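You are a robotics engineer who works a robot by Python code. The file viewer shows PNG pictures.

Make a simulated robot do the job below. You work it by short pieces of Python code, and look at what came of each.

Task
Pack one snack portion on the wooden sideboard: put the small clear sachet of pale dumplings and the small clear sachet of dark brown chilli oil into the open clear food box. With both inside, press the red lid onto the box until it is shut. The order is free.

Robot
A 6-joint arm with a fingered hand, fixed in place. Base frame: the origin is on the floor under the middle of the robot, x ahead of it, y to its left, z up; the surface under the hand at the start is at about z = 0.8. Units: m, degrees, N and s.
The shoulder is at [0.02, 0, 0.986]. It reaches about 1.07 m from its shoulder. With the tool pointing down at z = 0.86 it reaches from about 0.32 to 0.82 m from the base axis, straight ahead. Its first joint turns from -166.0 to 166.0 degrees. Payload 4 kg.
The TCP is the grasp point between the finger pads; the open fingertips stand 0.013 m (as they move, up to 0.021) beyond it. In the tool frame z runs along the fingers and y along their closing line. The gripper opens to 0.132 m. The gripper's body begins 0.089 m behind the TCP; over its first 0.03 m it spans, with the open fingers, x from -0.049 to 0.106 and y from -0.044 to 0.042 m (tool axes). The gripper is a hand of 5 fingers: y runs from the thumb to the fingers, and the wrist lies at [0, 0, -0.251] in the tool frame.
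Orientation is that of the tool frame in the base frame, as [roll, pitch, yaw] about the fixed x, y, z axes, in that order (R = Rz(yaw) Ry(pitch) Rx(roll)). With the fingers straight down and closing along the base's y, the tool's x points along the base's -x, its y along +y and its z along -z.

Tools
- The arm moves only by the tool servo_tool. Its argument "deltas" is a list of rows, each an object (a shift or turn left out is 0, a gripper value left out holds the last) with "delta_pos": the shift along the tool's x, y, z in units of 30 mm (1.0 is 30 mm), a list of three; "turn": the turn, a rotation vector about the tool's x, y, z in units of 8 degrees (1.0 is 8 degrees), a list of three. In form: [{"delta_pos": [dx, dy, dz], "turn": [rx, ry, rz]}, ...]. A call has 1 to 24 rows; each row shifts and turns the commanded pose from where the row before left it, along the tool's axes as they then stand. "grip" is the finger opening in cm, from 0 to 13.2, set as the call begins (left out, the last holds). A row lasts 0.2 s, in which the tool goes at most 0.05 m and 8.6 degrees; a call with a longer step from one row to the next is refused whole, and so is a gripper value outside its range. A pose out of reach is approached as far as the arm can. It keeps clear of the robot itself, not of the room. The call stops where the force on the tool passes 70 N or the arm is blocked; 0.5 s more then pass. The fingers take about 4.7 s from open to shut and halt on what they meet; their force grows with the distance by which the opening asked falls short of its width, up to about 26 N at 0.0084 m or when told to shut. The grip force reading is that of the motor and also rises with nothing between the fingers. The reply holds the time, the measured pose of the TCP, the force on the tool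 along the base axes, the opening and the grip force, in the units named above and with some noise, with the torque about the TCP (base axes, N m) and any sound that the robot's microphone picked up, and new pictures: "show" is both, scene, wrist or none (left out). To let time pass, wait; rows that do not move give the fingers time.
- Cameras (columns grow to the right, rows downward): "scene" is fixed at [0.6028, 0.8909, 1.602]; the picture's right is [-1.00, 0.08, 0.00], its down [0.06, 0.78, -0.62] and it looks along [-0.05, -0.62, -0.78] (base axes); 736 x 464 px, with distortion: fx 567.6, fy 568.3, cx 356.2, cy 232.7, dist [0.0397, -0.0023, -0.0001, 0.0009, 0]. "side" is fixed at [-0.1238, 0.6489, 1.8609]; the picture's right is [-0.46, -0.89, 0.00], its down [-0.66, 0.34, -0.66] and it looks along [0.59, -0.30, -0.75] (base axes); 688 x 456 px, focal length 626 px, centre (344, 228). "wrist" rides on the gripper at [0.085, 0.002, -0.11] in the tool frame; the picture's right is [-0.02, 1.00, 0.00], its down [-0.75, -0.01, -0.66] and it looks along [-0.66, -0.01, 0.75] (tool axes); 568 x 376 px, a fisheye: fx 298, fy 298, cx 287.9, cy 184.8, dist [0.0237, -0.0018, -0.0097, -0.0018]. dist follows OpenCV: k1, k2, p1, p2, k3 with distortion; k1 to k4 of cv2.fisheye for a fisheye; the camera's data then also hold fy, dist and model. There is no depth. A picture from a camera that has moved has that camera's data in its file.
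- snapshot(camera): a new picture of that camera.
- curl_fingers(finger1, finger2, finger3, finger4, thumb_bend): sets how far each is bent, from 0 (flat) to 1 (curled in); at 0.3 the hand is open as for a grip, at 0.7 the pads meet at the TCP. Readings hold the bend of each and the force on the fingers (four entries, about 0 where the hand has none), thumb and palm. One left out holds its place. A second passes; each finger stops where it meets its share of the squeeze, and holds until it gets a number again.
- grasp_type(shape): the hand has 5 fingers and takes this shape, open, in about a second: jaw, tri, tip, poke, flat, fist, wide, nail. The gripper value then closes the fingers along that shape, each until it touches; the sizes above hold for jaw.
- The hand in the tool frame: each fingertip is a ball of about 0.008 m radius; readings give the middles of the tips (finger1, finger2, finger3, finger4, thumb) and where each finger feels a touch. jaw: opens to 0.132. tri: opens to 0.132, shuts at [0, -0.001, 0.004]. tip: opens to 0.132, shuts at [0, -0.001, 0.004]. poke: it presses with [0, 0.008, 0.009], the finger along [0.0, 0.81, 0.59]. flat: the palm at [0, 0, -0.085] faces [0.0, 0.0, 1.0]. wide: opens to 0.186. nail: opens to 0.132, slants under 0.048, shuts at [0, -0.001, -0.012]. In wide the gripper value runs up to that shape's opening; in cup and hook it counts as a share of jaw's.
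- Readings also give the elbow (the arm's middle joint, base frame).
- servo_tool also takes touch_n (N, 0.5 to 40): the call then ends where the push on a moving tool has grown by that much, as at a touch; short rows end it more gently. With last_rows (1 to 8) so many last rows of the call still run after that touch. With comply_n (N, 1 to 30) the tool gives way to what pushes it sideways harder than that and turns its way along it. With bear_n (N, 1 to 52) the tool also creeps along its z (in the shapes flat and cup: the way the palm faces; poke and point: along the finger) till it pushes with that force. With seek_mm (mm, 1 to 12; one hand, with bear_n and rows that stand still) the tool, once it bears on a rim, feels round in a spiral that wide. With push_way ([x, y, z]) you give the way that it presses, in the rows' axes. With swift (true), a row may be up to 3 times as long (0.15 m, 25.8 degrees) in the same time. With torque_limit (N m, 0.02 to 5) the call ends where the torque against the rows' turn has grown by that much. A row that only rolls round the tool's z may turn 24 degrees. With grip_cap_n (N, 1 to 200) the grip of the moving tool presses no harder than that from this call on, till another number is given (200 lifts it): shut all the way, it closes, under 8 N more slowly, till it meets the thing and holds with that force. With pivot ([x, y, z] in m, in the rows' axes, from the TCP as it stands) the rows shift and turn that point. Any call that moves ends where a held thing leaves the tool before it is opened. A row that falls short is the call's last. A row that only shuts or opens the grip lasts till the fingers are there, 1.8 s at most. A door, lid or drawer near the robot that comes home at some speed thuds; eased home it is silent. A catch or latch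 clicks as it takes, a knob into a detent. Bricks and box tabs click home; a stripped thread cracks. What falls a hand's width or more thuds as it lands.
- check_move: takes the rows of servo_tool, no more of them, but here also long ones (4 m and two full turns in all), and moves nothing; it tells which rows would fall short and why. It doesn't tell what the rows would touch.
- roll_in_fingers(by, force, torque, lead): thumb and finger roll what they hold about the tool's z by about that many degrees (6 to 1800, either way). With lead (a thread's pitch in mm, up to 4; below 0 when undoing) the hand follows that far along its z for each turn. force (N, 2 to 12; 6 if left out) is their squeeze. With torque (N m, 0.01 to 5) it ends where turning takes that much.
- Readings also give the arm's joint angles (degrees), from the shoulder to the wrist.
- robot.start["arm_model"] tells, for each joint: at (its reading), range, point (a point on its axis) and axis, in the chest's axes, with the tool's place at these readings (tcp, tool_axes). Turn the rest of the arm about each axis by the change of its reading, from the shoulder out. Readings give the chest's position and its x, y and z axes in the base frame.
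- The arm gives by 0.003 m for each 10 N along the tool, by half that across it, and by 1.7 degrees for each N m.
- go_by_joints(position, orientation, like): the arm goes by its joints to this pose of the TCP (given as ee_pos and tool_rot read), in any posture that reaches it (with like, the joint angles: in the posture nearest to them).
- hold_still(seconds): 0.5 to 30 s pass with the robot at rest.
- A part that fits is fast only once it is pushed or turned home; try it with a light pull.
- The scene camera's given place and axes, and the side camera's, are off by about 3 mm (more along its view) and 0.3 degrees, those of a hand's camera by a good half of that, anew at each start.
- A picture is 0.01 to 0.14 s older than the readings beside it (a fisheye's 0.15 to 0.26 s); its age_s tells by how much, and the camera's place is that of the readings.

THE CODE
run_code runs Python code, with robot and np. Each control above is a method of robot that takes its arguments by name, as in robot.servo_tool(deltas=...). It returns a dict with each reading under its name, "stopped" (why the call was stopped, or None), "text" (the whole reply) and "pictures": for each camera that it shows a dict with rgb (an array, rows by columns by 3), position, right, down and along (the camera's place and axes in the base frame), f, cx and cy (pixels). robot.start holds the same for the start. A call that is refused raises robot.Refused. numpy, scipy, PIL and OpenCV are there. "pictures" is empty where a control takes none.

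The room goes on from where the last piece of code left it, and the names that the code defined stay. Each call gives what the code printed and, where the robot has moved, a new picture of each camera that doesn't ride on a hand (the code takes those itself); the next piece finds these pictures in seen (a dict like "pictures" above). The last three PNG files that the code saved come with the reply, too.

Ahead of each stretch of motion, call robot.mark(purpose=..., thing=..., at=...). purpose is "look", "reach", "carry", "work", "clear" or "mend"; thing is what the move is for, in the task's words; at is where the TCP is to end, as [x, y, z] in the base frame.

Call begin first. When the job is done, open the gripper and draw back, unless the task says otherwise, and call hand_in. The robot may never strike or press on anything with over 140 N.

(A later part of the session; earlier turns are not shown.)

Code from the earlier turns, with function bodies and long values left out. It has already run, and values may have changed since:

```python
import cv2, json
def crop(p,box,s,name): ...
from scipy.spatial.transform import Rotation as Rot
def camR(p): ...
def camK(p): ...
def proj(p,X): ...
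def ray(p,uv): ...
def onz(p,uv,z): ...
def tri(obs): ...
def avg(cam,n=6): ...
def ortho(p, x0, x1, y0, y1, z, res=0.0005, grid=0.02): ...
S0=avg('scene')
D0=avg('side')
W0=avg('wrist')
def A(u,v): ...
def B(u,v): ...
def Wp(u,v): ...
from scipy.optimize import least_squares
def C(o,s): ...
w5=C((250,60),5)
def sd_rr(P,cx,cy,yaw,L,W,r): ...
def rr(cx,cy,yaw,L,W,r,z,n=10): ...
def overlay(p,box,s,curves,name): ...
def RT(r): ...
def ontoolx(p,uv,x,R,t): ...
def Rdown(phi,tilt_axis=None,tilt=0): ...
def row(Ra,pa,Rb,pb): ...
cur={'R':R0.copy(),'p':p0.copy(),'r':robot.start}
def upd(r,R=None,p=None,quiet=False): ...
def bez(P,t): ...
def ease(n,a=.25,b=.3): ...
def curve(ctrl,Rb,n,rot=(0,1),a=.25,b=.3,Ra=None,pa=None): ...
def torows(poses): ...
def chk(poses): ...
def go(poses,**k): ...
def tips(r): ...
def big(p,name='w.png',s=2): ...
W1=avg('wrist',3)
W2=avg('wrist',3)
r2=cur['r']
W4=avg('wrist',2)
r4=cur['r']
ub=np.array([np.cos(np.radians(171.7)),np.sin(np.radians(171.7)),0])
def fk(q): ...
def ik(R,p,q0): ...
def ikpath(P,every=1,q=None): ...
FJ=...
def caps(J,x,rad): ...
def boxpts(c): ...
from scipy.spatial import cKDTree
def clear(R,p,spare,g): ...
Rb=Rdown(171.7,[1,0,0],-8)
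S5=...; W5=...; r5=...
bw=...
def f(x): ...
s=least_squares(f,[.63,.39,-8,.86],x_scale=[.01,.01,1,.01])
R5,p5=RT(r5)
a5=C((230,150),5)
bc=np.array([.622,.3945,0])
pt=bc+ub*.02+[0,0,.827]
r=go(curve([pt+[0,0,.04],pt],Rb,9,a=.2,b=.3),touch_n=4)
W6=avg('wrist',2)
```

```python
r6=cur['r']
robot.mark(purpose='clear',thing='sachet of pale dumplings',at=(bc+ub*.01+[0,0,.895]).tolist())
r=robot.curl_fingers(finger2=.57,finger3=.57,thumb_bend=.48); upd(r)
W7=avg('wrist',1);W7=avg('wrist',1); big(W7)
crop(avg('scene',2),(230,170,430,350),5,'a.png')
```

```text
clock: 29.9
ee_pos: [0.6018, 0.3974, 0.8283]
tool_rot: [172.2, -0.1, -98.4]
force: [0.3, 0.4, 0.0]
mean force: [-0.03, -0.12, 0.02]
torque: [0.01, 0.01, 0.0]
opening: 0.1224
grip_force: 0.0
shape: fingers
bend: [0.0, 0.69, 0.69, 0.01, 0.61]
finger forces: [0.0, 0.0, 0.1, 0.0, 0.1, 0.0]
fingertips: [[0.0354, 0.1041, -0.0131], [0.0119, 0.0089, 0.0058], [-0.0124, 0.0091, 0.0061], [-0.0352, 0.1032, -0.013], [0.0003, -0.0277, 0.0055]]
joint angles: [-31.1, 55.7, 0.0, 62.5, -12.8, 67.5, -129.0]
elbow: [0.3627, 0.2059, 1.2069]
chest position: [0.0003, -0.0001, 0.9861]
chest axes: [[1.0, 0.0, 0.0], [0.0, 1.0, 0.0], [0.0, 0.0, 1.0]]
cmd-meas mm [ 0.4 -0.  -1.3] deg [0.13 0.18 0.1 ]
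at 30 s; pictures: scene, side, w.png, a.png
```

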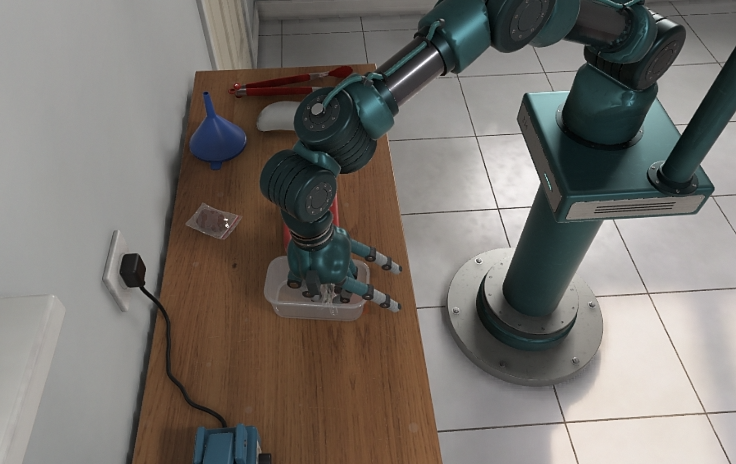

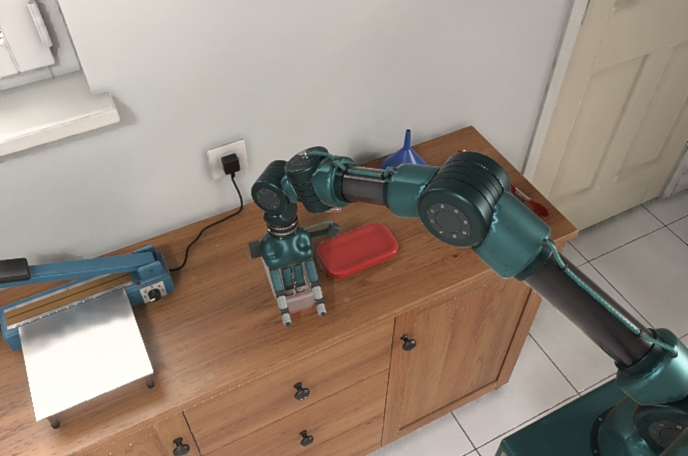

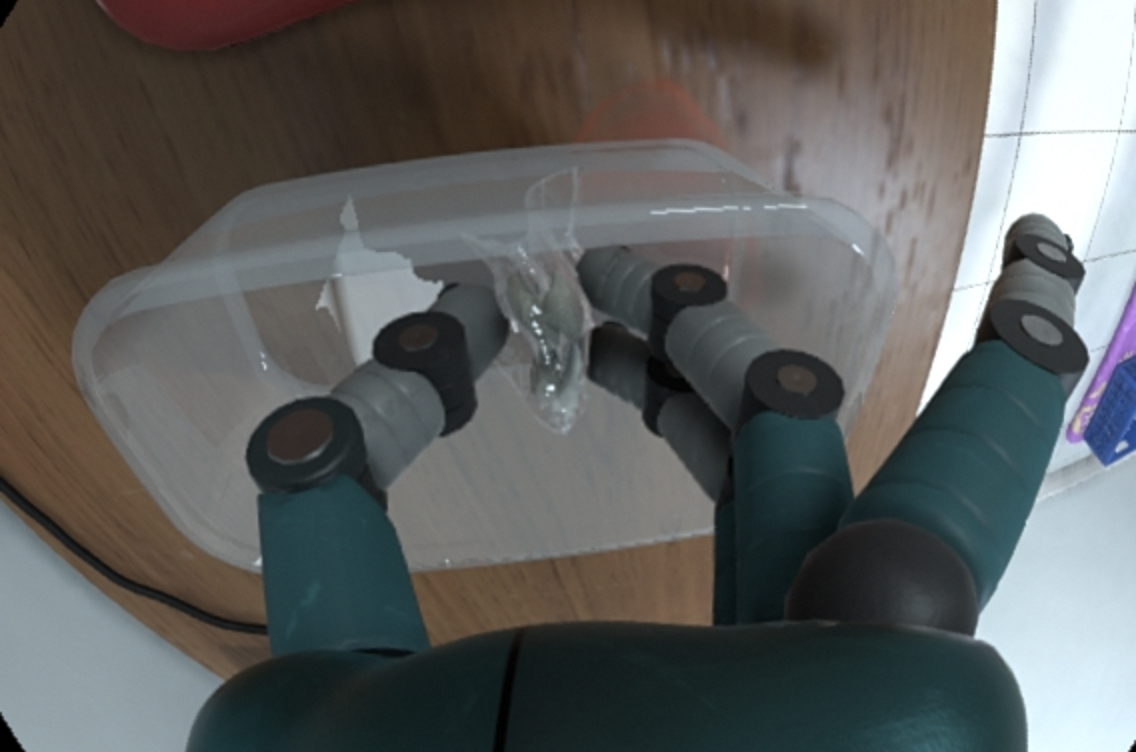

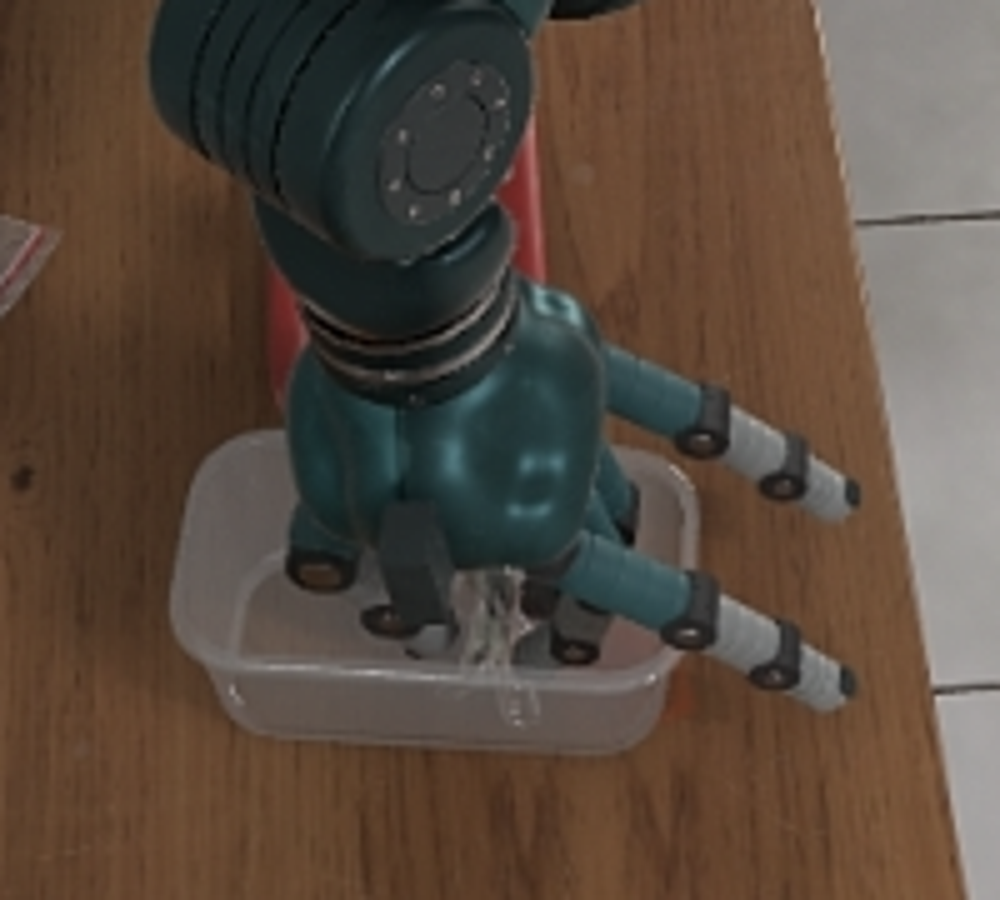

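```python
r=robot.hold_still(seconds=1.0); upd(r)
W7=avg('wrist',1); big(W7)
crop(avg('scene',2),(230,170,430,350),5,'a.png')
```

```text
clock: 30.9
ee_pos: [0.6018, 0.3974, 0.8283]
tool_rot: [172.2, -0.1, -98.4]
force: [-0.4, 0.2, 0.0]
mean force: [-0.01, -0.16, 0.34]
torque: [-0.02, 0.01, 0.0]
opening: 0.134
grip_force: 0.1
shape: fingers
bend: [0.0, 0.66, 0.66, 0.01, 0.54]
finger forces: [0.1, 0.0, 0.0, 0.0, 0.0, 0.0]
fingertips: [[0.0354, 0.1041, -0.0131], [0.0115, 0.0146, 0.0058], [-0.0122, 0.0146, 0.0064], [-0.0352, 0.1032, -0.013], [0.0001, -0.0402, 0.0044]]
joint angles: [-31.1, 55.7, 0.0, 62.5, -12.8, 67.5, -129.0]
elbow: [0.3627, 0.2059, 1.2069]
chest position: [0.0003, -0.0001, 0.9861]
chest axes: [[1.0, 0.0, 0.0], [0.0, 1.0, 0.0], [0.0, 0.0, 1.0]]
cmd-meas mm [ 0.4 -0.  -1.3] deg [0.13 0.18 0.1 ]
at 31 s; pictures: scene, side, w.png, a.png
```

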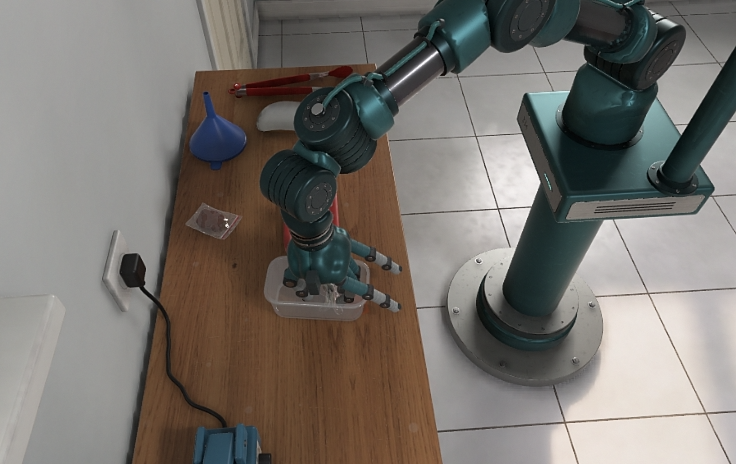

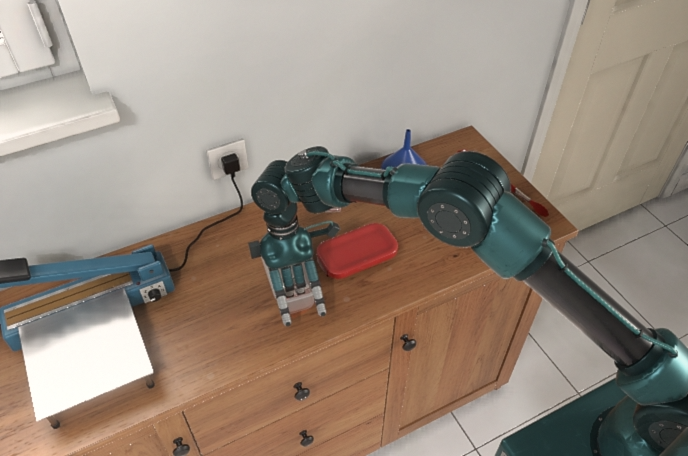

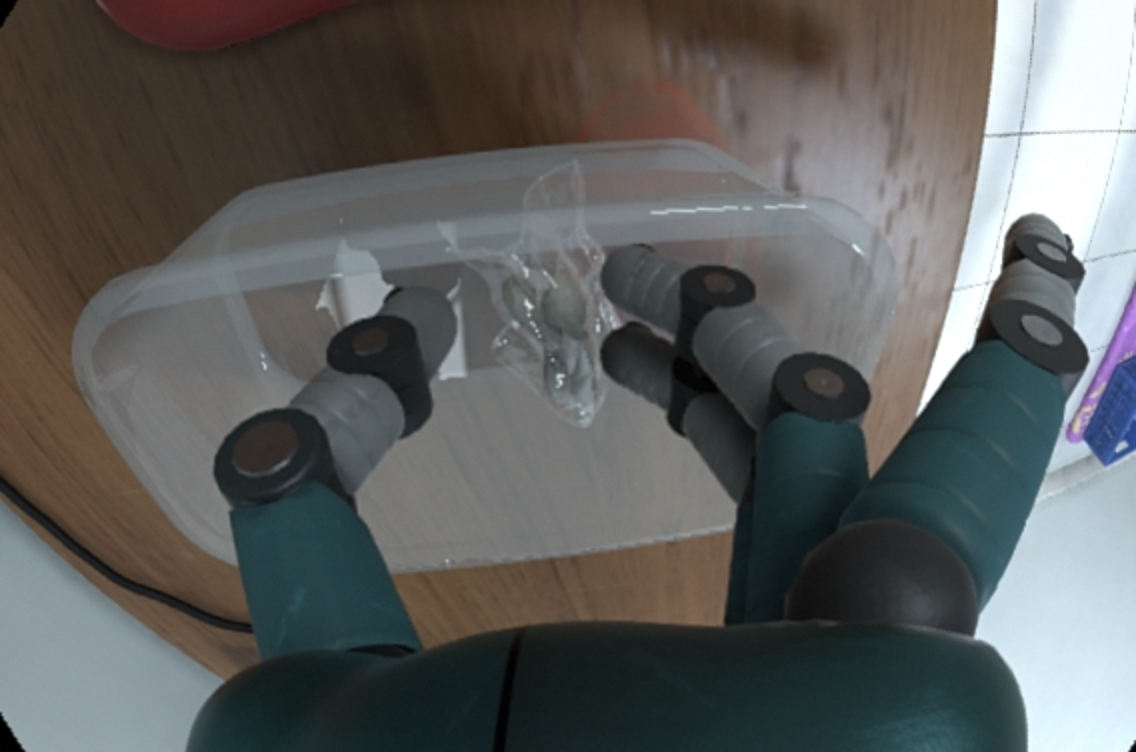

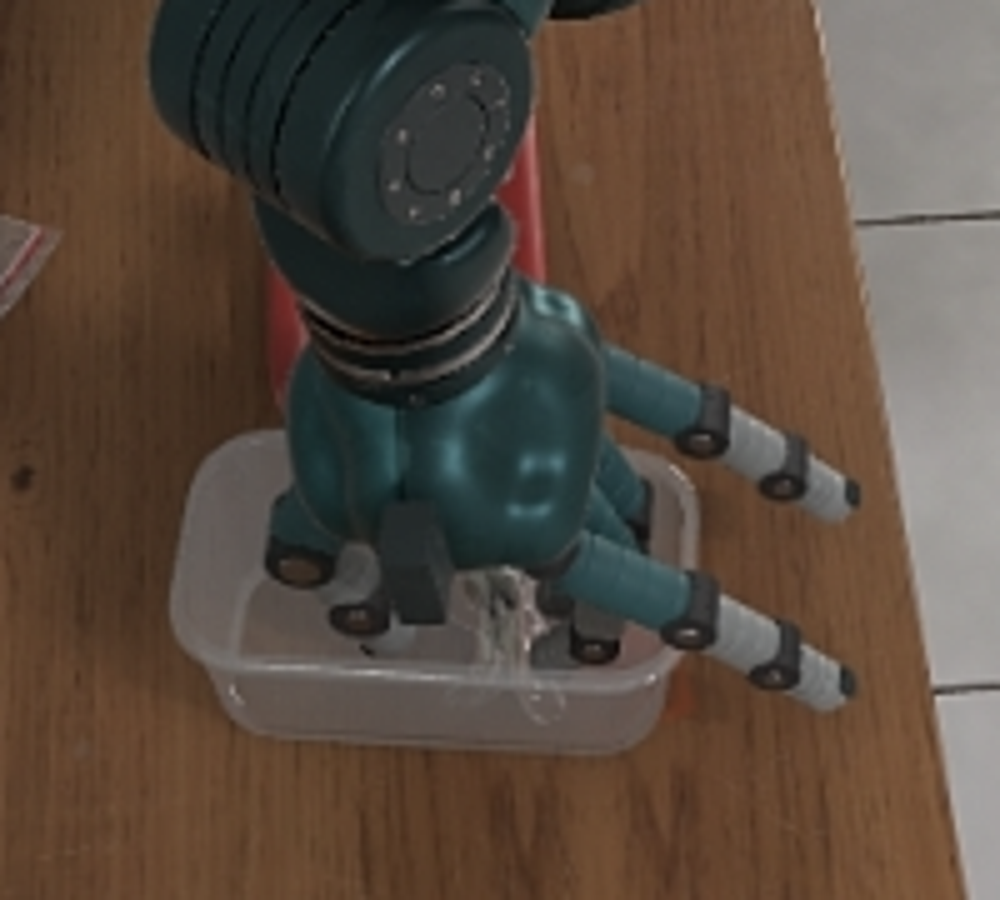

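```python
pu=bc+ub*.018+[0,0,.89]
r=go(curve([pt+[0,0,.03],pu],Rdown(171.7,[1,0,0],-3),9,rot=(.4,1),a=.6,b=.2))
W8=avg('wrist',2); big(W8); r8=r
S8=avg('scene',2); crop(S8,(230,170,430,350),5,'a.png')
```

```text
clock: 33.2
ee_pos: [0.6033, 0.3972, 0.8892]
tool_rot: [177.0, -0.2, -98.3]
force: [-0.8, 0.1, 0.4]
torque: [0.02, 0.0, -0.02]
opening: 0.1394
grip_force: 0.1
shape: fingers
bend: [0.0, 0.56, 0.56, 0.01, 0.48]
finger forces: [0.0, 0.0, 0.0, 0.1, 0.0, 0.0]
fingertips: [[0.0354, 0.1041, -0.0131], [0.0122, 0.0313, 0.0057], [-0.0125, 0.0308, 0.0046], [-0.0352, 0.1032, -0.013], [-0.0003, -0.0457, 0.0025]]
joint angles: [-32.9, 49.6, 0.0, 64.3, -5.1, 68.3, -134.0]
elbow: [0.3324, 0.2045, 1.2532]
joints allow a turn about the tool's z of: [300.0, -30.0]
chest position: [0.0003, -0.0001, 0.9861]
chest axes: [[1.0, 0.0, 0.0], [0.0, 1.0, 0.0], [0.0, 0.0, 1.0]]
cmd-meas mm [ 0.9 -0.1  0.8] deg [ 0.2  -0.03 -0.  ]
at 33 s; pictures: scene, side, w.png, a.png
```

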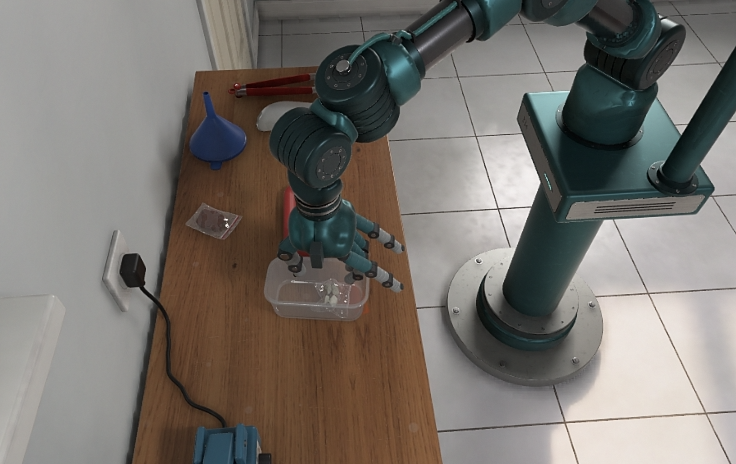

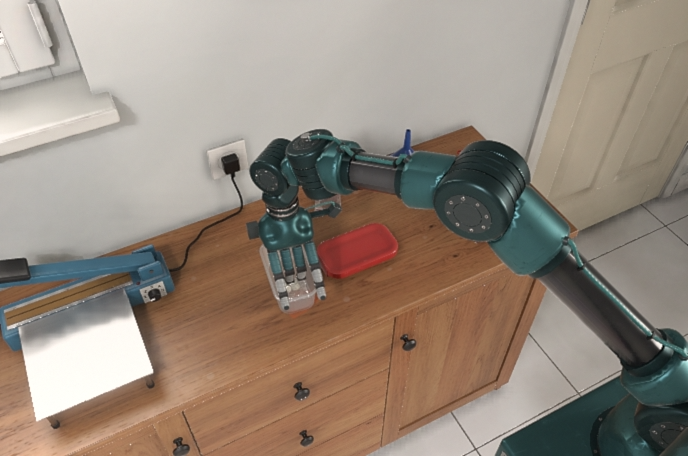

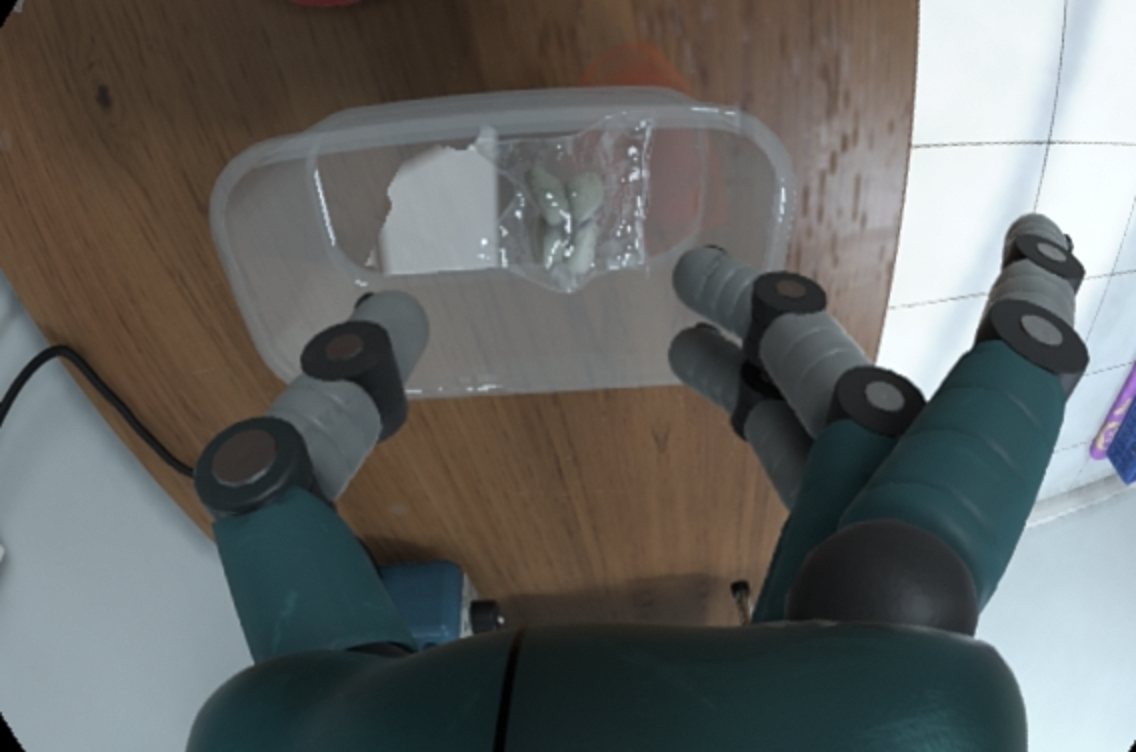

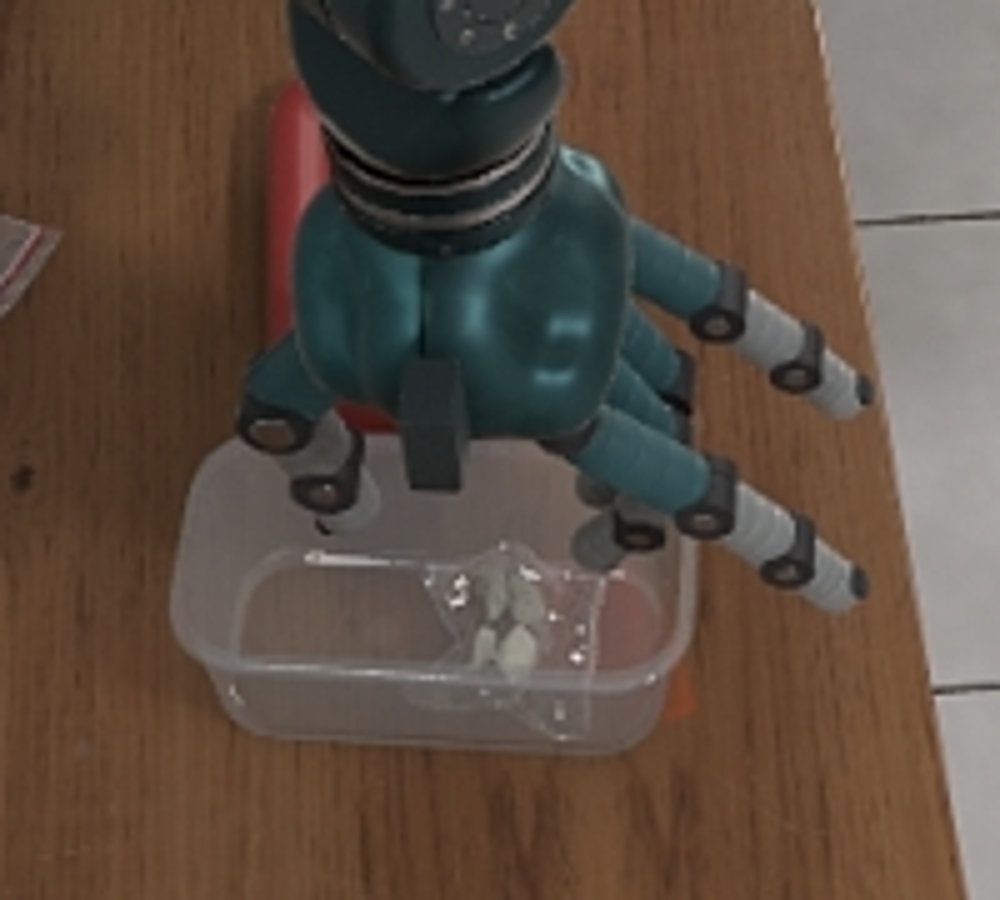

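```python
from scipy import ndimage as ndi
ZT=.8005; X0,X1,Y0,Y1,RES=.47,.885,-.1,.70,.0006
def hullmask(p,P):
    m=np.zeros(p['rgb'].shape[:2],np.uint8)
    c=(P-np.array(p['position']))@camR(p).T; ok=c[:,2]>.15*np.linalg.norm(c,axis=1)
    if ok.sum()>3:
        uv=proj(p,P[ok]); cv2.fillConvexPoly(m,cv2.convexHull(np.clip(uv,-2000,3000).astype(np.int32)),1)
    return m
def prep(p,excl):
    rgb=cv2.GaussianBlur(p['rgb'],(0,0),1.2).astype(float); R_,G_,B_=rgb.transpose(2,0,1)
    m=(R_>G_*1.08)&(R_<G_*1.85)&(G_>B_*1.12)
    m=ndi.binary_closing(m,iterations=3); m=ndi.binary_opening(m,iterations=3)
    for P in excl: m&=hullmask(p,P)==0
    m=ndi.binary_erosion(m,iterations=3)
    xs=np.arange(X1,X0,-RES); ys=np.arange(Y1,Y0,-RES); Y,X=np.meshgrid(ys,xs); P=np.stack([X,Y,np.full_like(X,ZT)],-1)
    uv=proj(p,P).astype(np.float32); d=P-np.array(p['position']); dist=np.linalg.norm(d,axis=-1); c=d@np.array(p['along'])/dist
    g=cv2.remap(np.log(p['rgb'].astype(np.float32).mean(2)+5),uv[...,0],uv[...,1],cv2.INTER_CUBIC)
    M=(cv2.remap(m.astype(np.uint8),uv[...,0],uv[...,1],cv2.INTER_NEAREST)>0)&(c>.45)&(dist/p['f']/(-d[...,2]/dist)<.0042)
    Mf=M.astype(np.float32)
    bl=lambda s:cv2.GaussianBlur(g*Mf,(0,0),s)/np.maximum(cv2.GaussianBlur(Mf,(0,0),s),1e-3)
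    return ((bl(1.5)-bl(9))*Mf).astype(np.float32),M
exb=np.r_[rr(.624,.393,-8.3,.175,.103,.026,.865),rr(.624,.393,-8.3,.155,.085,.02,.8)]
exl=np.r_[rr(.631,.229,90,.18,.11,.026,.828),rr(.631,.229,90,.18,.11,.026,.8)]
exo=np.r_[rr(.808,.212,-29,.1,.075,.005,.8),rr(.808,.212,-29,.1,.075,.005,.812)]
exd=np.r_[rr(.556,.546,77,.1,.075,.005,.8),rr(.556,.546,77,.1,.075,.005,.815)]
views={'S':(S0,None),'D':(D0,None),'W0':(W0,robot.start),'W1':(W1,None),'W2':(W2,r2),'W4':(W4,r4),'W5':(W5,r5),'W6':(W6,r6),'W8':(W8,r8)}
O={k:prep(v[0],[exb,exl,exo,exd]) for k,v in views.items()}
def match(a,b,h=30,s=16,step=24):
    (ga,Ma),(gb,Mb)=O[a],O[b]; out=[]
    for i in range(h+s,ga.shape[0]-h-s,step):
        for j in range(h+s,ga.shape[1]-h-s,step):
            if not(Ma[i,j] and Mb[i,j]): continue
            if Ma[i-h:i+h+1,j-h:j+h+1].mean()<.9 or Mb[i-h:i+h+1,j-h:j+h+1].mean()<.9: continue
            c=cv2.matchTemplate(gb[i-h-s:i+h+s+1,j-h-s:j+h+s+1],ga[i-h:i+h+1,j-h:j+h+1],cv2.TM_CCOEFF_NORMED)
            u,v=np.unravel_index(c.argmax(),c.shape)
            if c[u,v]<.7 or min(u,v)<1 or max(u,v)>2*s-1: continue
            H=-np.array([[c[u+1,v]-2*c[u,v]+c[u-1,v],(c[u+1,v+1]+c[u-1,v-1]-c[u+1,v-1]-c[u-1,v+1])/4],[0,c[u,v+1]-2*c[u,v]+c[u,v-1]]]); H[1,0]=H[0,1]
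            if np.linalg.eigvalsh(H).min()<.002: continue
            d=np.linalg.solve(H,[(c[u+1,v]-c[u-1,v])/2,(c[u,v+1]-c[u,v-1])/2])+[u-s,v-s]
            Pa=np.array([X1-i*RES,Y1-j*RES,ZT]); Pb=Pa-np.r_[d*RES,0]
            out.append((Pa,Pb,np.linalg.cholesky(H/(1.05-c[u,v])).T))
    return out
import itertools
MT={}
for a,b in itertools.combinations(views,2):
    m=match(a,b)
    if len(m)>2: MT[a,b]=tuple(np.array(x) for x in zip(*m)); print(a,b,len(m),(np.median(MT[a,b][1]-MT[a,b][0],0)*1000).round(1)[:2])
def corr(p,x):
    Rc=camR(p); q=dict(p); q['position']=np.array(p['position'])+Rc.T@x[:3]
    Rn=(Rc.T@Rot.from_rotvec(x[3:6]).as_matrix()).T; q['right'],q['down'],q['along']=Rn; return q
def remapP(p,x,P,z):
    q=corr(p,x); d=(P-np.array(p['position']))@np.linalg.inv(camR(p))@camR(q); o=q['position']; return o+d*((z-o[2])/d[:,2])[:,None]
def par(k,x): return x[0:6] if k=='S' else x[6:12] if k=='D' else x[12:18]
sig=np.r_[[.003,.003,.005],[.005]*3,[.003,.003,.005],[.005]*3,[.0018,.0018,.003],[.003]*3,.0007]
def fres(y):
    x=y*sig; out=[y]
    for (a,b),(Pa,Pb,Wt) in MT.items():
        e=(remapP(views[a][0],par(a,x),Pa,ZT+x[18])-remapP(views[b][0],par(b,x),Pb,ZT+x[18]))[:,:2]/RES
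        out.append(np.einsum('nij,nj->ni',Wt,e).ravel()*2*min(1,np.sqrt(25/len(Pa))))
    return np.concatenate(out)
def calib():
    global XC
    s=least_squares(fres,np.zeros(19),loss='soft_l1'); XC=s.x*sig; sd=np.sqrt(np.diag(np.linalg.inv(s.jac.T@s.jac)))*sig
    for i,n in enumerate('SDW'): print(n,(XC[6*i:6*i+3]*1000).round(1),np.degrees(XC[6*i+3:6*i+6]).round(2),'sd',(sd[6*i:6*i+3]*1000).round(1))
    print('z',ZT+XC[18],'rms',np.sqrt((s.fun**2).mean()))
    for (a,b),(Pa,Pb,Wt) in MT.items():
        e=(remapP(views[a][0],par(a,XC),Pa,ZT+XC[18])-remapP(views[b][0],par(b,XC),Pb,ZT+XC[18]))[:,:2]; print(a,b,(np.median(e,0)*1000).round(1),end='; ')
calib()
cS=lambda p:corr(p,XC[0:6]); cD=lambda p:corr(p,XC[6:12]); cW=lambda p:corr(p,XC[12:18])
print()
oc=[]
for a,b,c in [((133,171),(755,81),(190,773)),((289,225),(753,210),(305,620)),((217,319),(623,206),(447,680)),((65,257),(635,77),(313,822))]:
    X,e=tri([(cS(S0),A(*a)),(cD(D0),B(*b)),(cW(W0),w5(*c))]); oc.append(X); print(X.round(4),e)
print(np.mean(oc,0))
print('socket',tri([(cS(S0),(119,231)),(cD(D0),(245,139))]))
print('back edge',[onz(cS(S0),q,.8).round(3) for q in [(195,72),(166,255),(133,460)]])
```

```text
S D 387 [-0.4  0.9]
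S W0 271 [-4.5  2.5]
S W1 84 [-7.7  1.5]
S W2 74 [-3.9  1.6]
S W4 99 [-5.6 -0.2]
S W5 89 [-6.6  3. ]
S W6 6 [-7.   0.8]
S W8 102 [-2.9  4.3]
D W0 264 [-2.9  0.7]
D W1 100 [-7.3  1.2]
D W2 73 [-4.   1.1]
D W4 123 [-5.7 -0.5]
D W5 108 [-5.1  1.8]
D W6 6 [-7.1  0.2]
D W8 130 [-2.9  4. ]
W0 W1 37 [-2.4  5.8]
W0 W2 19 [0.9 3.2]
W0 W4 38 [-0.6  0.6]
W0 W5 64 [0.3 3.6]
W0 W8 72 [2.  6.4]
W1 W2 70 [4.2 0.1]
W1 W4 118 [ 4.8 -1.9]
W1 W5 48 [5.7 1.8]
W1 W6 4 [6.1 3.1]
W1 W8 39 [5.8 4.5]
W2 W4 27 [-1.6 -2.3]
W2 W5 13 [-0.4  0.7]
W2 W8 30 [1.5 3.4]
W4 W5 35 [-0.5  2.7]
W4 W8 25 [3.2 4.6]
W5 W6 12 [ 0.7 -2. ]
W5 W8 108 [2.1 2.6]
W6 W8 3 [4.3 4.1]
S [  5.3  -6.1 -12.2] [ 0.35 -0.09  0.13] sd [1.  1.  0.8]
D [-18.9 -13.7 -12.9] [-0.    0.66 -0.25] sd [1.9 1.5 0.8]
W [  2.1  18.2 -19.8] [0.03 0.23 0.05] sd [0.1 0.6 0.6]
z 0.8280640932650405 rms 1.8915666260915835
S D [-0.   0.1]; S W0 [-0.1  0.5]; S W1 [ 2.5 -0.7]; S W2 [-0.8 -0.7]; S W4 [-0.2  0.8]; S W5 [0.6 1.3]; S W6 [1.4 3.8]; S W8 [-0.3 -0.5]; D W0 [-0.   0.5]; D W1 [ 2.3 -0.8]; D W2 [-0.8 -0.8]; D W4 [-0.2  0.3]; D W5 [-0.2  1.3]; D W6 [1.3 3.6]; D W8 [-0.1 -1.1]; W0 W1 [ 1.2 -6.2]; W0 W2 [-1.8 -2.8]; W0 W4 [-0.5 -1.5]; W0 W5 [-0.3  1.4]; W0 W8 [ 0.3 -1.6]; W1 W2 [-3.7  0. ]; W1 W4 [-4.7  1.8]; W1 W5 [-4.7  1.6]; W1 W6 [-4.3  1.9]; W1 W8 [-3.  -1.5]; W2 W4 [1.4 2.3]; W2 W5 [0.6 2.2]; W2 W8 [ 0.8 -0.6]; W4 W5 [1.  1.1]; W4 W8 [-0.5 -1. ]; W5 W6 [-0.2  2.4]; W5 W8 [ 0.2 -2.8]; W6 W8 [-2.4 -4.8]; 
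[0.8275 0.1716 0.8355] [array([ 0.2, -0.1]), array([-0.3,  0. ]), array([-0.2,  0. ])]
[0.7541 0.2107 0.8357] [array([0.3, 0. ]), array([-0.3, -0.3]), array([-0.3, -0.3])]
[0.7835 0.2615 0.8345] [array([0., 0.]), array([ 0. , -0.2]), array([ 0.1, -0.2])]
[0.8552 0.2193 0.8345] [array([-0.9, -0.5]), array([0.5, 0.2]), array([ 0.8, -0.5])]
[0.80505493 0.21578609 0.83505541]
socket (array([0.88972786, 0.37017885, 1.00481927]), [array([-1.1, -1.7]), array([-0.4,  1.2])])
back edge [array([ 0.894, -0.283,  0.8  ]), array([0.892, 0.261, 0.8  ]), array([0.889, 0.616, 0.8  ])]
at 33 s; pictures: none, as the robot has not moved
```

```python
keys=list(views); 
def fres2(y):
    x=y.reshape(-1,6)*[.005,.005,.005,.01,.01,.01]; out=[y*.3,y[:6]*100]
    for (a,b),(Pa,Pb,Wt) in MT.items():
        e=(remapP(views[a][0],x[keys.index(a)],Pa,ZT)-remapP(views[b][0],x[keys.index(b)],Pb,ZT))[:,:2]/RES
        out.append(np.einsum('nij,nj->ni',Wt,e).ravel()*2*min(1,np.sqrt(50/len(Pa))))
    return np.concatenate(out)
s=least_squares(fres2,np.zeros(6*len(keys)),loss='soft_l1'); x=s.x.reshape(-1,6)*[.005,.005,.005,.01,.01,.01]
print('rms',np.sqrt((s.fun**2).mean()),np.median(np.abs(s.fun)))
for k,xx in zip(keys,x):
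    Rc=camR(views[k][0]); print(k,'base dpos',(Rc.T@xx[:3]*1000).round(1),'drot',np.degrees(Rc.T@xx[3:]).round(2),'cam',(xx[:3]*1000).round(1),np.degrees(xx[3:]).round(2),views[k][0].get('age_s'))
Wn=avg('wrist',1); print(Wn['position'],W8['position'],Wn['age_s'])
big(Wn)
print(cv2.phaseCorrelate(Wn['rgb'][:140,:110].mean(2),W8['rgb'][:140,:110].mean(2)))
```

```text
rms 0.3562957958061273 0.10472028890685746
S base dpos [-0.  0. -0.] drot [0. 0. 0.] cam [0. 0. 0.] [-0.  0. -0.] 0.093
D base dpos [2.  3.1 2.4] drot [-0.21  0.15  0.03] cam [-3.6 -1.8 -1.5] [-0.03  0.17 -0.19] 0.097
W0 base dpos [ 3.1 -2.3  4. ] drot [0.02 0.08 0.03] cam [-2.2  4.9 -0.9] [ 0.08  0.03 -0.01] 0.194
W1 base dpos [ 3.  -0.5  4.8] drot [-0.1   0.01  0.37] cam [ 0.3  5.5 -1.6] [-0.02  0.16 -0.34] 0.206
W2 base dpos [ 1.6 -1.1  1.5] drot [ 0.01 -0.    0.08] cam [-0.7  2.4  0. ] [-0.    0.06 -0.05] 0.199
W4 base dpos [3.4 0.5 1.6] drot [ 0.05 -0.    0.05] cam [1.3 3.5 0.9] [ 0.01  0.07 -0.  ] 0.206
W5 base dpos [ 4.2 -4.5  3.8] drot [-0.2   0.1   0.06] cam [-4.3  0.1 -5.8] [0.21 0.07 0.02] 0.204
W6 base dpos [1.9 5.7 3.8] drot [-1.12 -0.06 -1.21] cam [-0.4  7.   0.9] [ 0.91 -1.06  0.86] 0.194
W8 base dpos [ 3.6 -3.9  1.7] drot [-0.25  0.24  0.04] cam [-4.1 -1.2 -3.6] [0.28 0.16 0.11] 0.212
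[0.5953 0.3124 1.    ] [0.5953 0.3124 1.    ] 0.212
((0.0011917004347949955, -0.013690234565927994), 0.9897243470475642)
at 33 s; pictures: w.png
```

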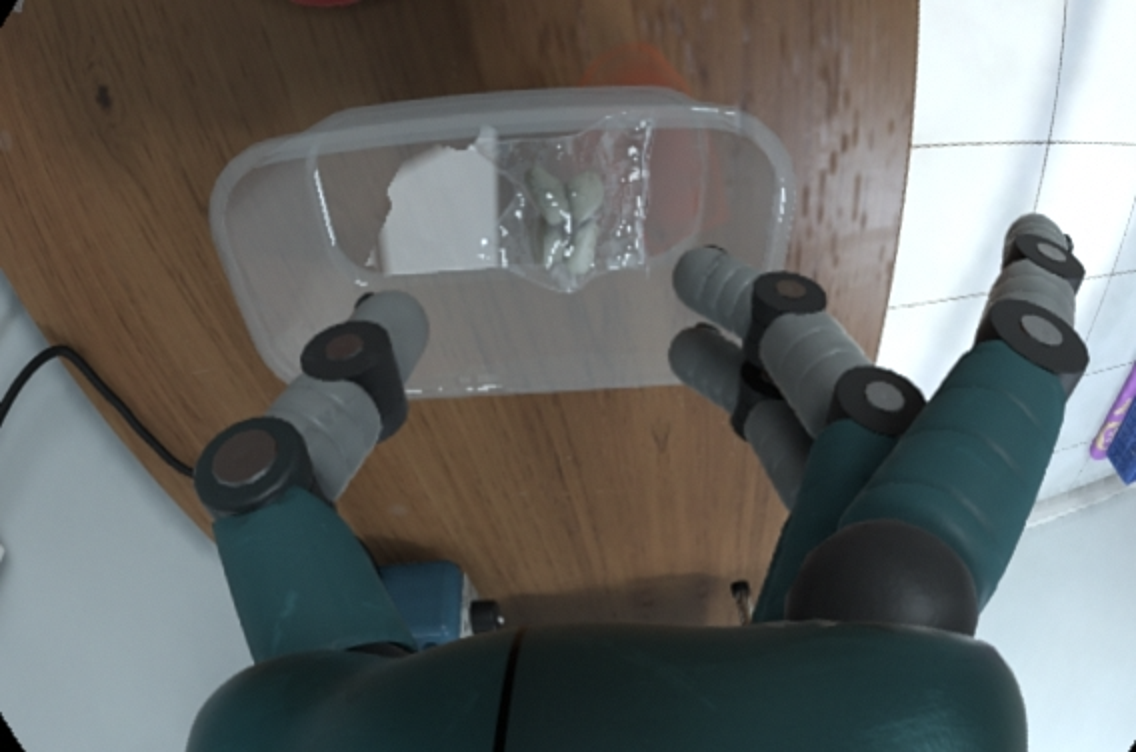

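```python
XV=dict(zip(keys,x))
po=np.array([.8072,.2118,0])
for t in (5,7,9,-7):
    Ro=Rdown(151,[0,1,0],t); print(t,Ro[:,2].round(2))
    ikpath([(Ro,po+[0,0,z]) for z in (.815,.83,.85,.87)],q=np.array([-15,70,0,30,0,70,-136.]))
```

```text
5 [-0.04 -0.08 -1.  ]
0 [0.807 0.212 0.815] [ -17.   75.    0.   21.   17.   84. -151.] 12.2
1 [0.807 0.212 0.83 ] [ -17.   74.    0.   22.   17.   85. -150.] 13.7
2 [0.807 0.212 0.85 ] [ -17.   72.    0.   22.   15.   86. -149.] 16.3
3 [0.807 0.212 0.87 ] [ -14.   78.    0.    6.  -14.   97. -123.] 16.7
7 [-0.06 -0.11 -0.99]
0 [0.807 0.212 0.815] [ -18.   74.    0.   24.   21.   83. -154.] 16.5
1 [0.807 0.212 0.83 ] [ -18.   73.    0.   24.   21.   83. -154.] 18.1
2 [0.807 0.212 0.85 ] [ -18.   71.    0.   25.   19.   84. -153.] 20.7
3 [0.807 0.212 0.87 ] [ -17.   70.    0.   24.   17.   86. -150.] 24.3
9 [-0.08 -0.14 -0.99]
0 [0.807 0.212 0.815] [ -19.   73.    0.   26.   25.   82. -157.] 20.7
1 [0.807 0.212 0.83 ] [ -19.   72.    0.   26.   24.   82. -157.] 22.3
2 [0.807 0.212 0.85 ] [ -18.   71.    0.   27.   23.   83. -156.] 24.9
3 [0.807 0.212 0.87 ] [ -18.   69.    0.   27.   22.   84. -155.] 28.1
-7 [ 0.06  0.11 -0.99]
0 [0.807 0.212 0.815] [ -12.   70.    0.   34.  -17.   71. -123.] 0.0
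1 [0.807 0.212 0.83 ] [ -11.   69.    0.   32.  -19.   73. -121.] 0.0
2 [0.807 0.212 0.85 ] [ -11.   71.    0.   26.  -27.   78. -114.] 0.0
3 [0.807 0.212 0.87 ] [ -11.   69.    0.   26.  -28.   79. -113.] 2.4
at 33 s; pictures: none, as the robot has not moved
```

```python
Ro=Rdown(151,[0,1,0],-6)
Rh=Ro@Rot.from_rotvec([np.radians(3),0,0]).as_matrix()
ph=po+[-.004,.001,.848]
P=curve([[.66,.35,.915],[.79,.215,.92],ph],Rh,14,rot=(0,.8),a=.25,b=.4)
ikpath(P,1); chk(P)
for R,p in P: print((np.array([[.035,.103,-.012],[-.035,.103,-.012],[-.035,.07,.005],[0,-.062,.003]])@R.T+p).round(3).tolist())
```

```text
0 [0.607 0.394 0.891] [ -33.   50.    0.   64.   -5.   68. -134.] 0.0
1 [0.617 0.386 0.895] [ -32.   50.    0.   63.   -5.   69. -134.] 0.0
2 [0.633 0.371 0.9  ] [ -30.   50.    0.   62.   -5.   69. -133.] 0.0
3 [0.656 0.35  0.904] [ -28.   50.    0.   61.   -5.   69. -133.] 0.0
4 [0.678 0.329 0.906] [ -25.   51.    0.   59.   -5.   69. -133.] 0.0
5 [0.7   0.307 0.907] [ -23.   52.    0.   57.   -5.   69. -132.] 0.0
6 [0.723 0.285 0.905] [ -21.   53.    0.   54.   -5.   69. -131.] 0.0
7 [0.745 0.264 0.901] [ -19.   55.    0.   51.   -5.   69. -131.] 0.0
8 [0.766 0.244 0.893] [ -17.   57.    0.   48.   -6.   68. -130.] 0.0
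9 [0.783 0.228 0.882] [ -15.   60.    0.   45.   -6.   69. -130.] 0.0
10 [0.794 0.219 0.87 ] [ -14.   62.    0.   42.   -7.   70. -130.] 0.0
11 [0.8   0.214 0.859] [ -14.   64.    0.   40.   -7.   70. -130.] 0.0
12 [0.803 0.213 0.851] [ -14.   64.    0.   40.   -7.   70. -131.] 0.0
13 [0.803 0.213 0.848] [ -14.   65.    0.   39.   -7.   70. -131.] 0.0
14 max step 0.0311029424961431 2.979266602440495
every row is in reach
fingertips at the last pose, as now bent (base frame): [[0.694, 0.232, 0.853], [0.77, 0.217, 0.841], [0.782, 0.238, 0.844], [0.728, 0.292, 0.86], [0.843, 0.19, 0.848]]
[[0.501, 0.375, 0.908], [0.512, 0.444, 0.909], [0.543, 0.44, 0.89], [0.668, 0.385, 0.885]]
[[0.51, 0.369, 0.911], [0.522, 0.438, 0.912], [0.554, 0.432, 0.893], [0.678, 0.375, 0.889]]
[[0.525, 0.358, 0.914], [0.54, 0.426, 0.915], [0.572, 0.42, 0.897], [0.694, 0.359, 0.895]]
[[0.547, 0.342, 0.917], [0.565, 0.409, 0.919], [0.597, 0.402, 0.901], [0.715, 0.335, 0.9]]
[[0.569, 0.325, 0.917], [0.59, 0.392, 0.92], [0.622, 0.383, 0.903], [0.737, 0.31, 0.903]]
[[0.591, 0.309, 0.916], [0.615, 0.375, 0.919], [0.647, 0.364, 0.903], [0.759, 0.286, 0.904]]
[[0.614, 0.292, 0.912], [0.641, 0.357, 0.917], [0.672, 0.345, 0.901], [0.78, 0.261, 0.904]]
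[[0.636, 0.276, 0.906], [0.666, 0.339, 0.912], [0.697, 0.326, 0.896], [0.801, 0.237, 0.9]]
[[0.658, 0.261, 0.896], [0.691, 0.322, 0.903], [0.721, 0.308, 0.888], [0.821, 0.214, 0.893]]
[[0.675, 0.247, 0.885], [0.709, 0.308, 0.893], [0.739, 0.293, 0.878], [0.837, 0.198, 0.883]]
[[0.686, 0.238, 0.873], [0.72, 0.299, 0.88], [0.751, 0.284, 0.865], [0.848, 0.189, 0.87]]
[[0.693, 0.233, 0.861], [0.726, 0.294, 0.869], [0.757, 0.279, 0.854], [0.855, 0.184, 0.859]]
[[0.695, 0.232, 0.854], [0.729, 0.293, 0.861], [0.759, 0.278, 0.846], [0.857, 0.183, 0.851]]
[[0.695, 0.232, 0.851], [0.729, 0.293, 0.858], [0.76, 0.278, 0.843], [0.857, 0.183, 0.848]]
at 33 s; pictures: scene, side
```

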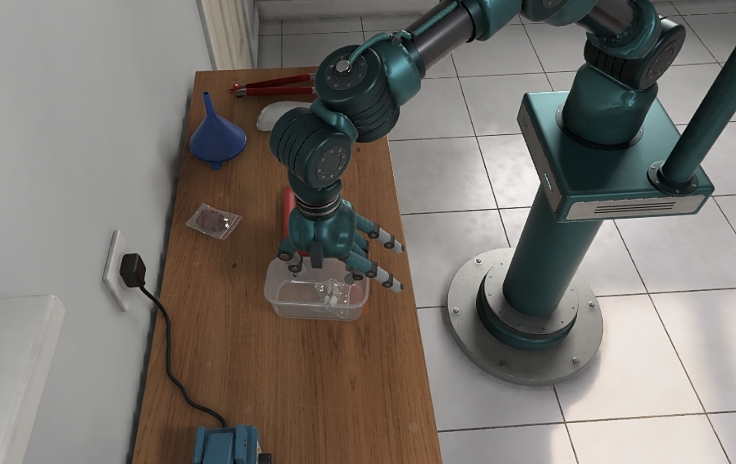

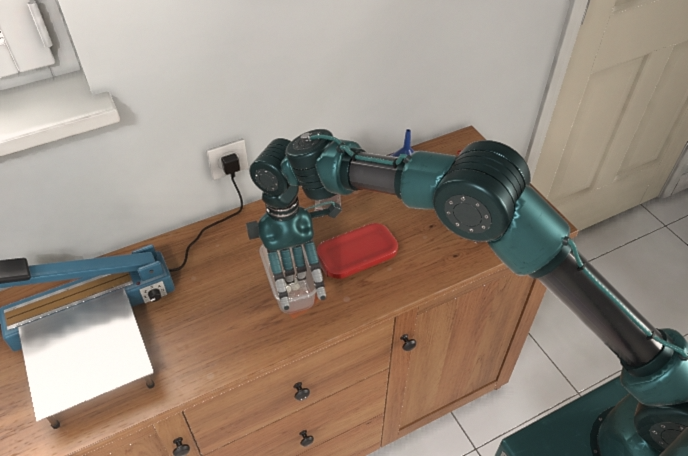

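```python
robot.mark(purpose='reach',thing='sachet of dark brown chilli oil',at=(po+[0,0,.815]).tolist())
r=go(P,grip=10.4); r9=r
W9=avg('wrist',3); big(W9)
S9=avg('scene',3); D9=avg('side',3); crop(S9,(160,130,400,340),4,'a.png'); crop(D9,(240,130,420,330),5,'b.png')
```

```text
clock: 36.4
ee_pos: [0.8024, 0.2133, 0.8491]
tool_rot: [-176.9, 6.0, -119.1]
force: [-0.5, 0.4, -0.1]
torque: [-0.01, 0.01, 0.04]
opening: 0.1037
grip_force: 0.0
shape: tri
bend: [0.01, 0.38, 0.39, 0.02, 0.39]
finger forces: [0.0, 0.1, 0.1, 0.1, 0.0, 0.0]
fingertips: [[0.0348, 0.1034, -0.0128], [0.0122, 0.0601, 0.0055], [-0.0126, 0.0598, 0.0052], [-0.0341, 0.1011, -0.0114], [0.0001, -0.0621, 0.0029]]
joint angles: [-13.9, 64.0, 0.0, 40.4, -6.4, 69.1, -130.8]
elbow: [0.4346, 0.1016, 1.1463]
joints allow a turn about the tool's z of: [300.0, -40.0]
chest position: [0.0003, -0.0001, 0.9861]
chest axes: [[1.0, 0.0, 0.0], [0.0, 1.0, 0.0], [0.0, 0.0, 1.0]]
cmd-meas mm [ 0.8 -0.5 -1.1] deg [0.05 0.09 0.11]
at 36 s; pictures: scene, side, w.png, a.png, b.png
```

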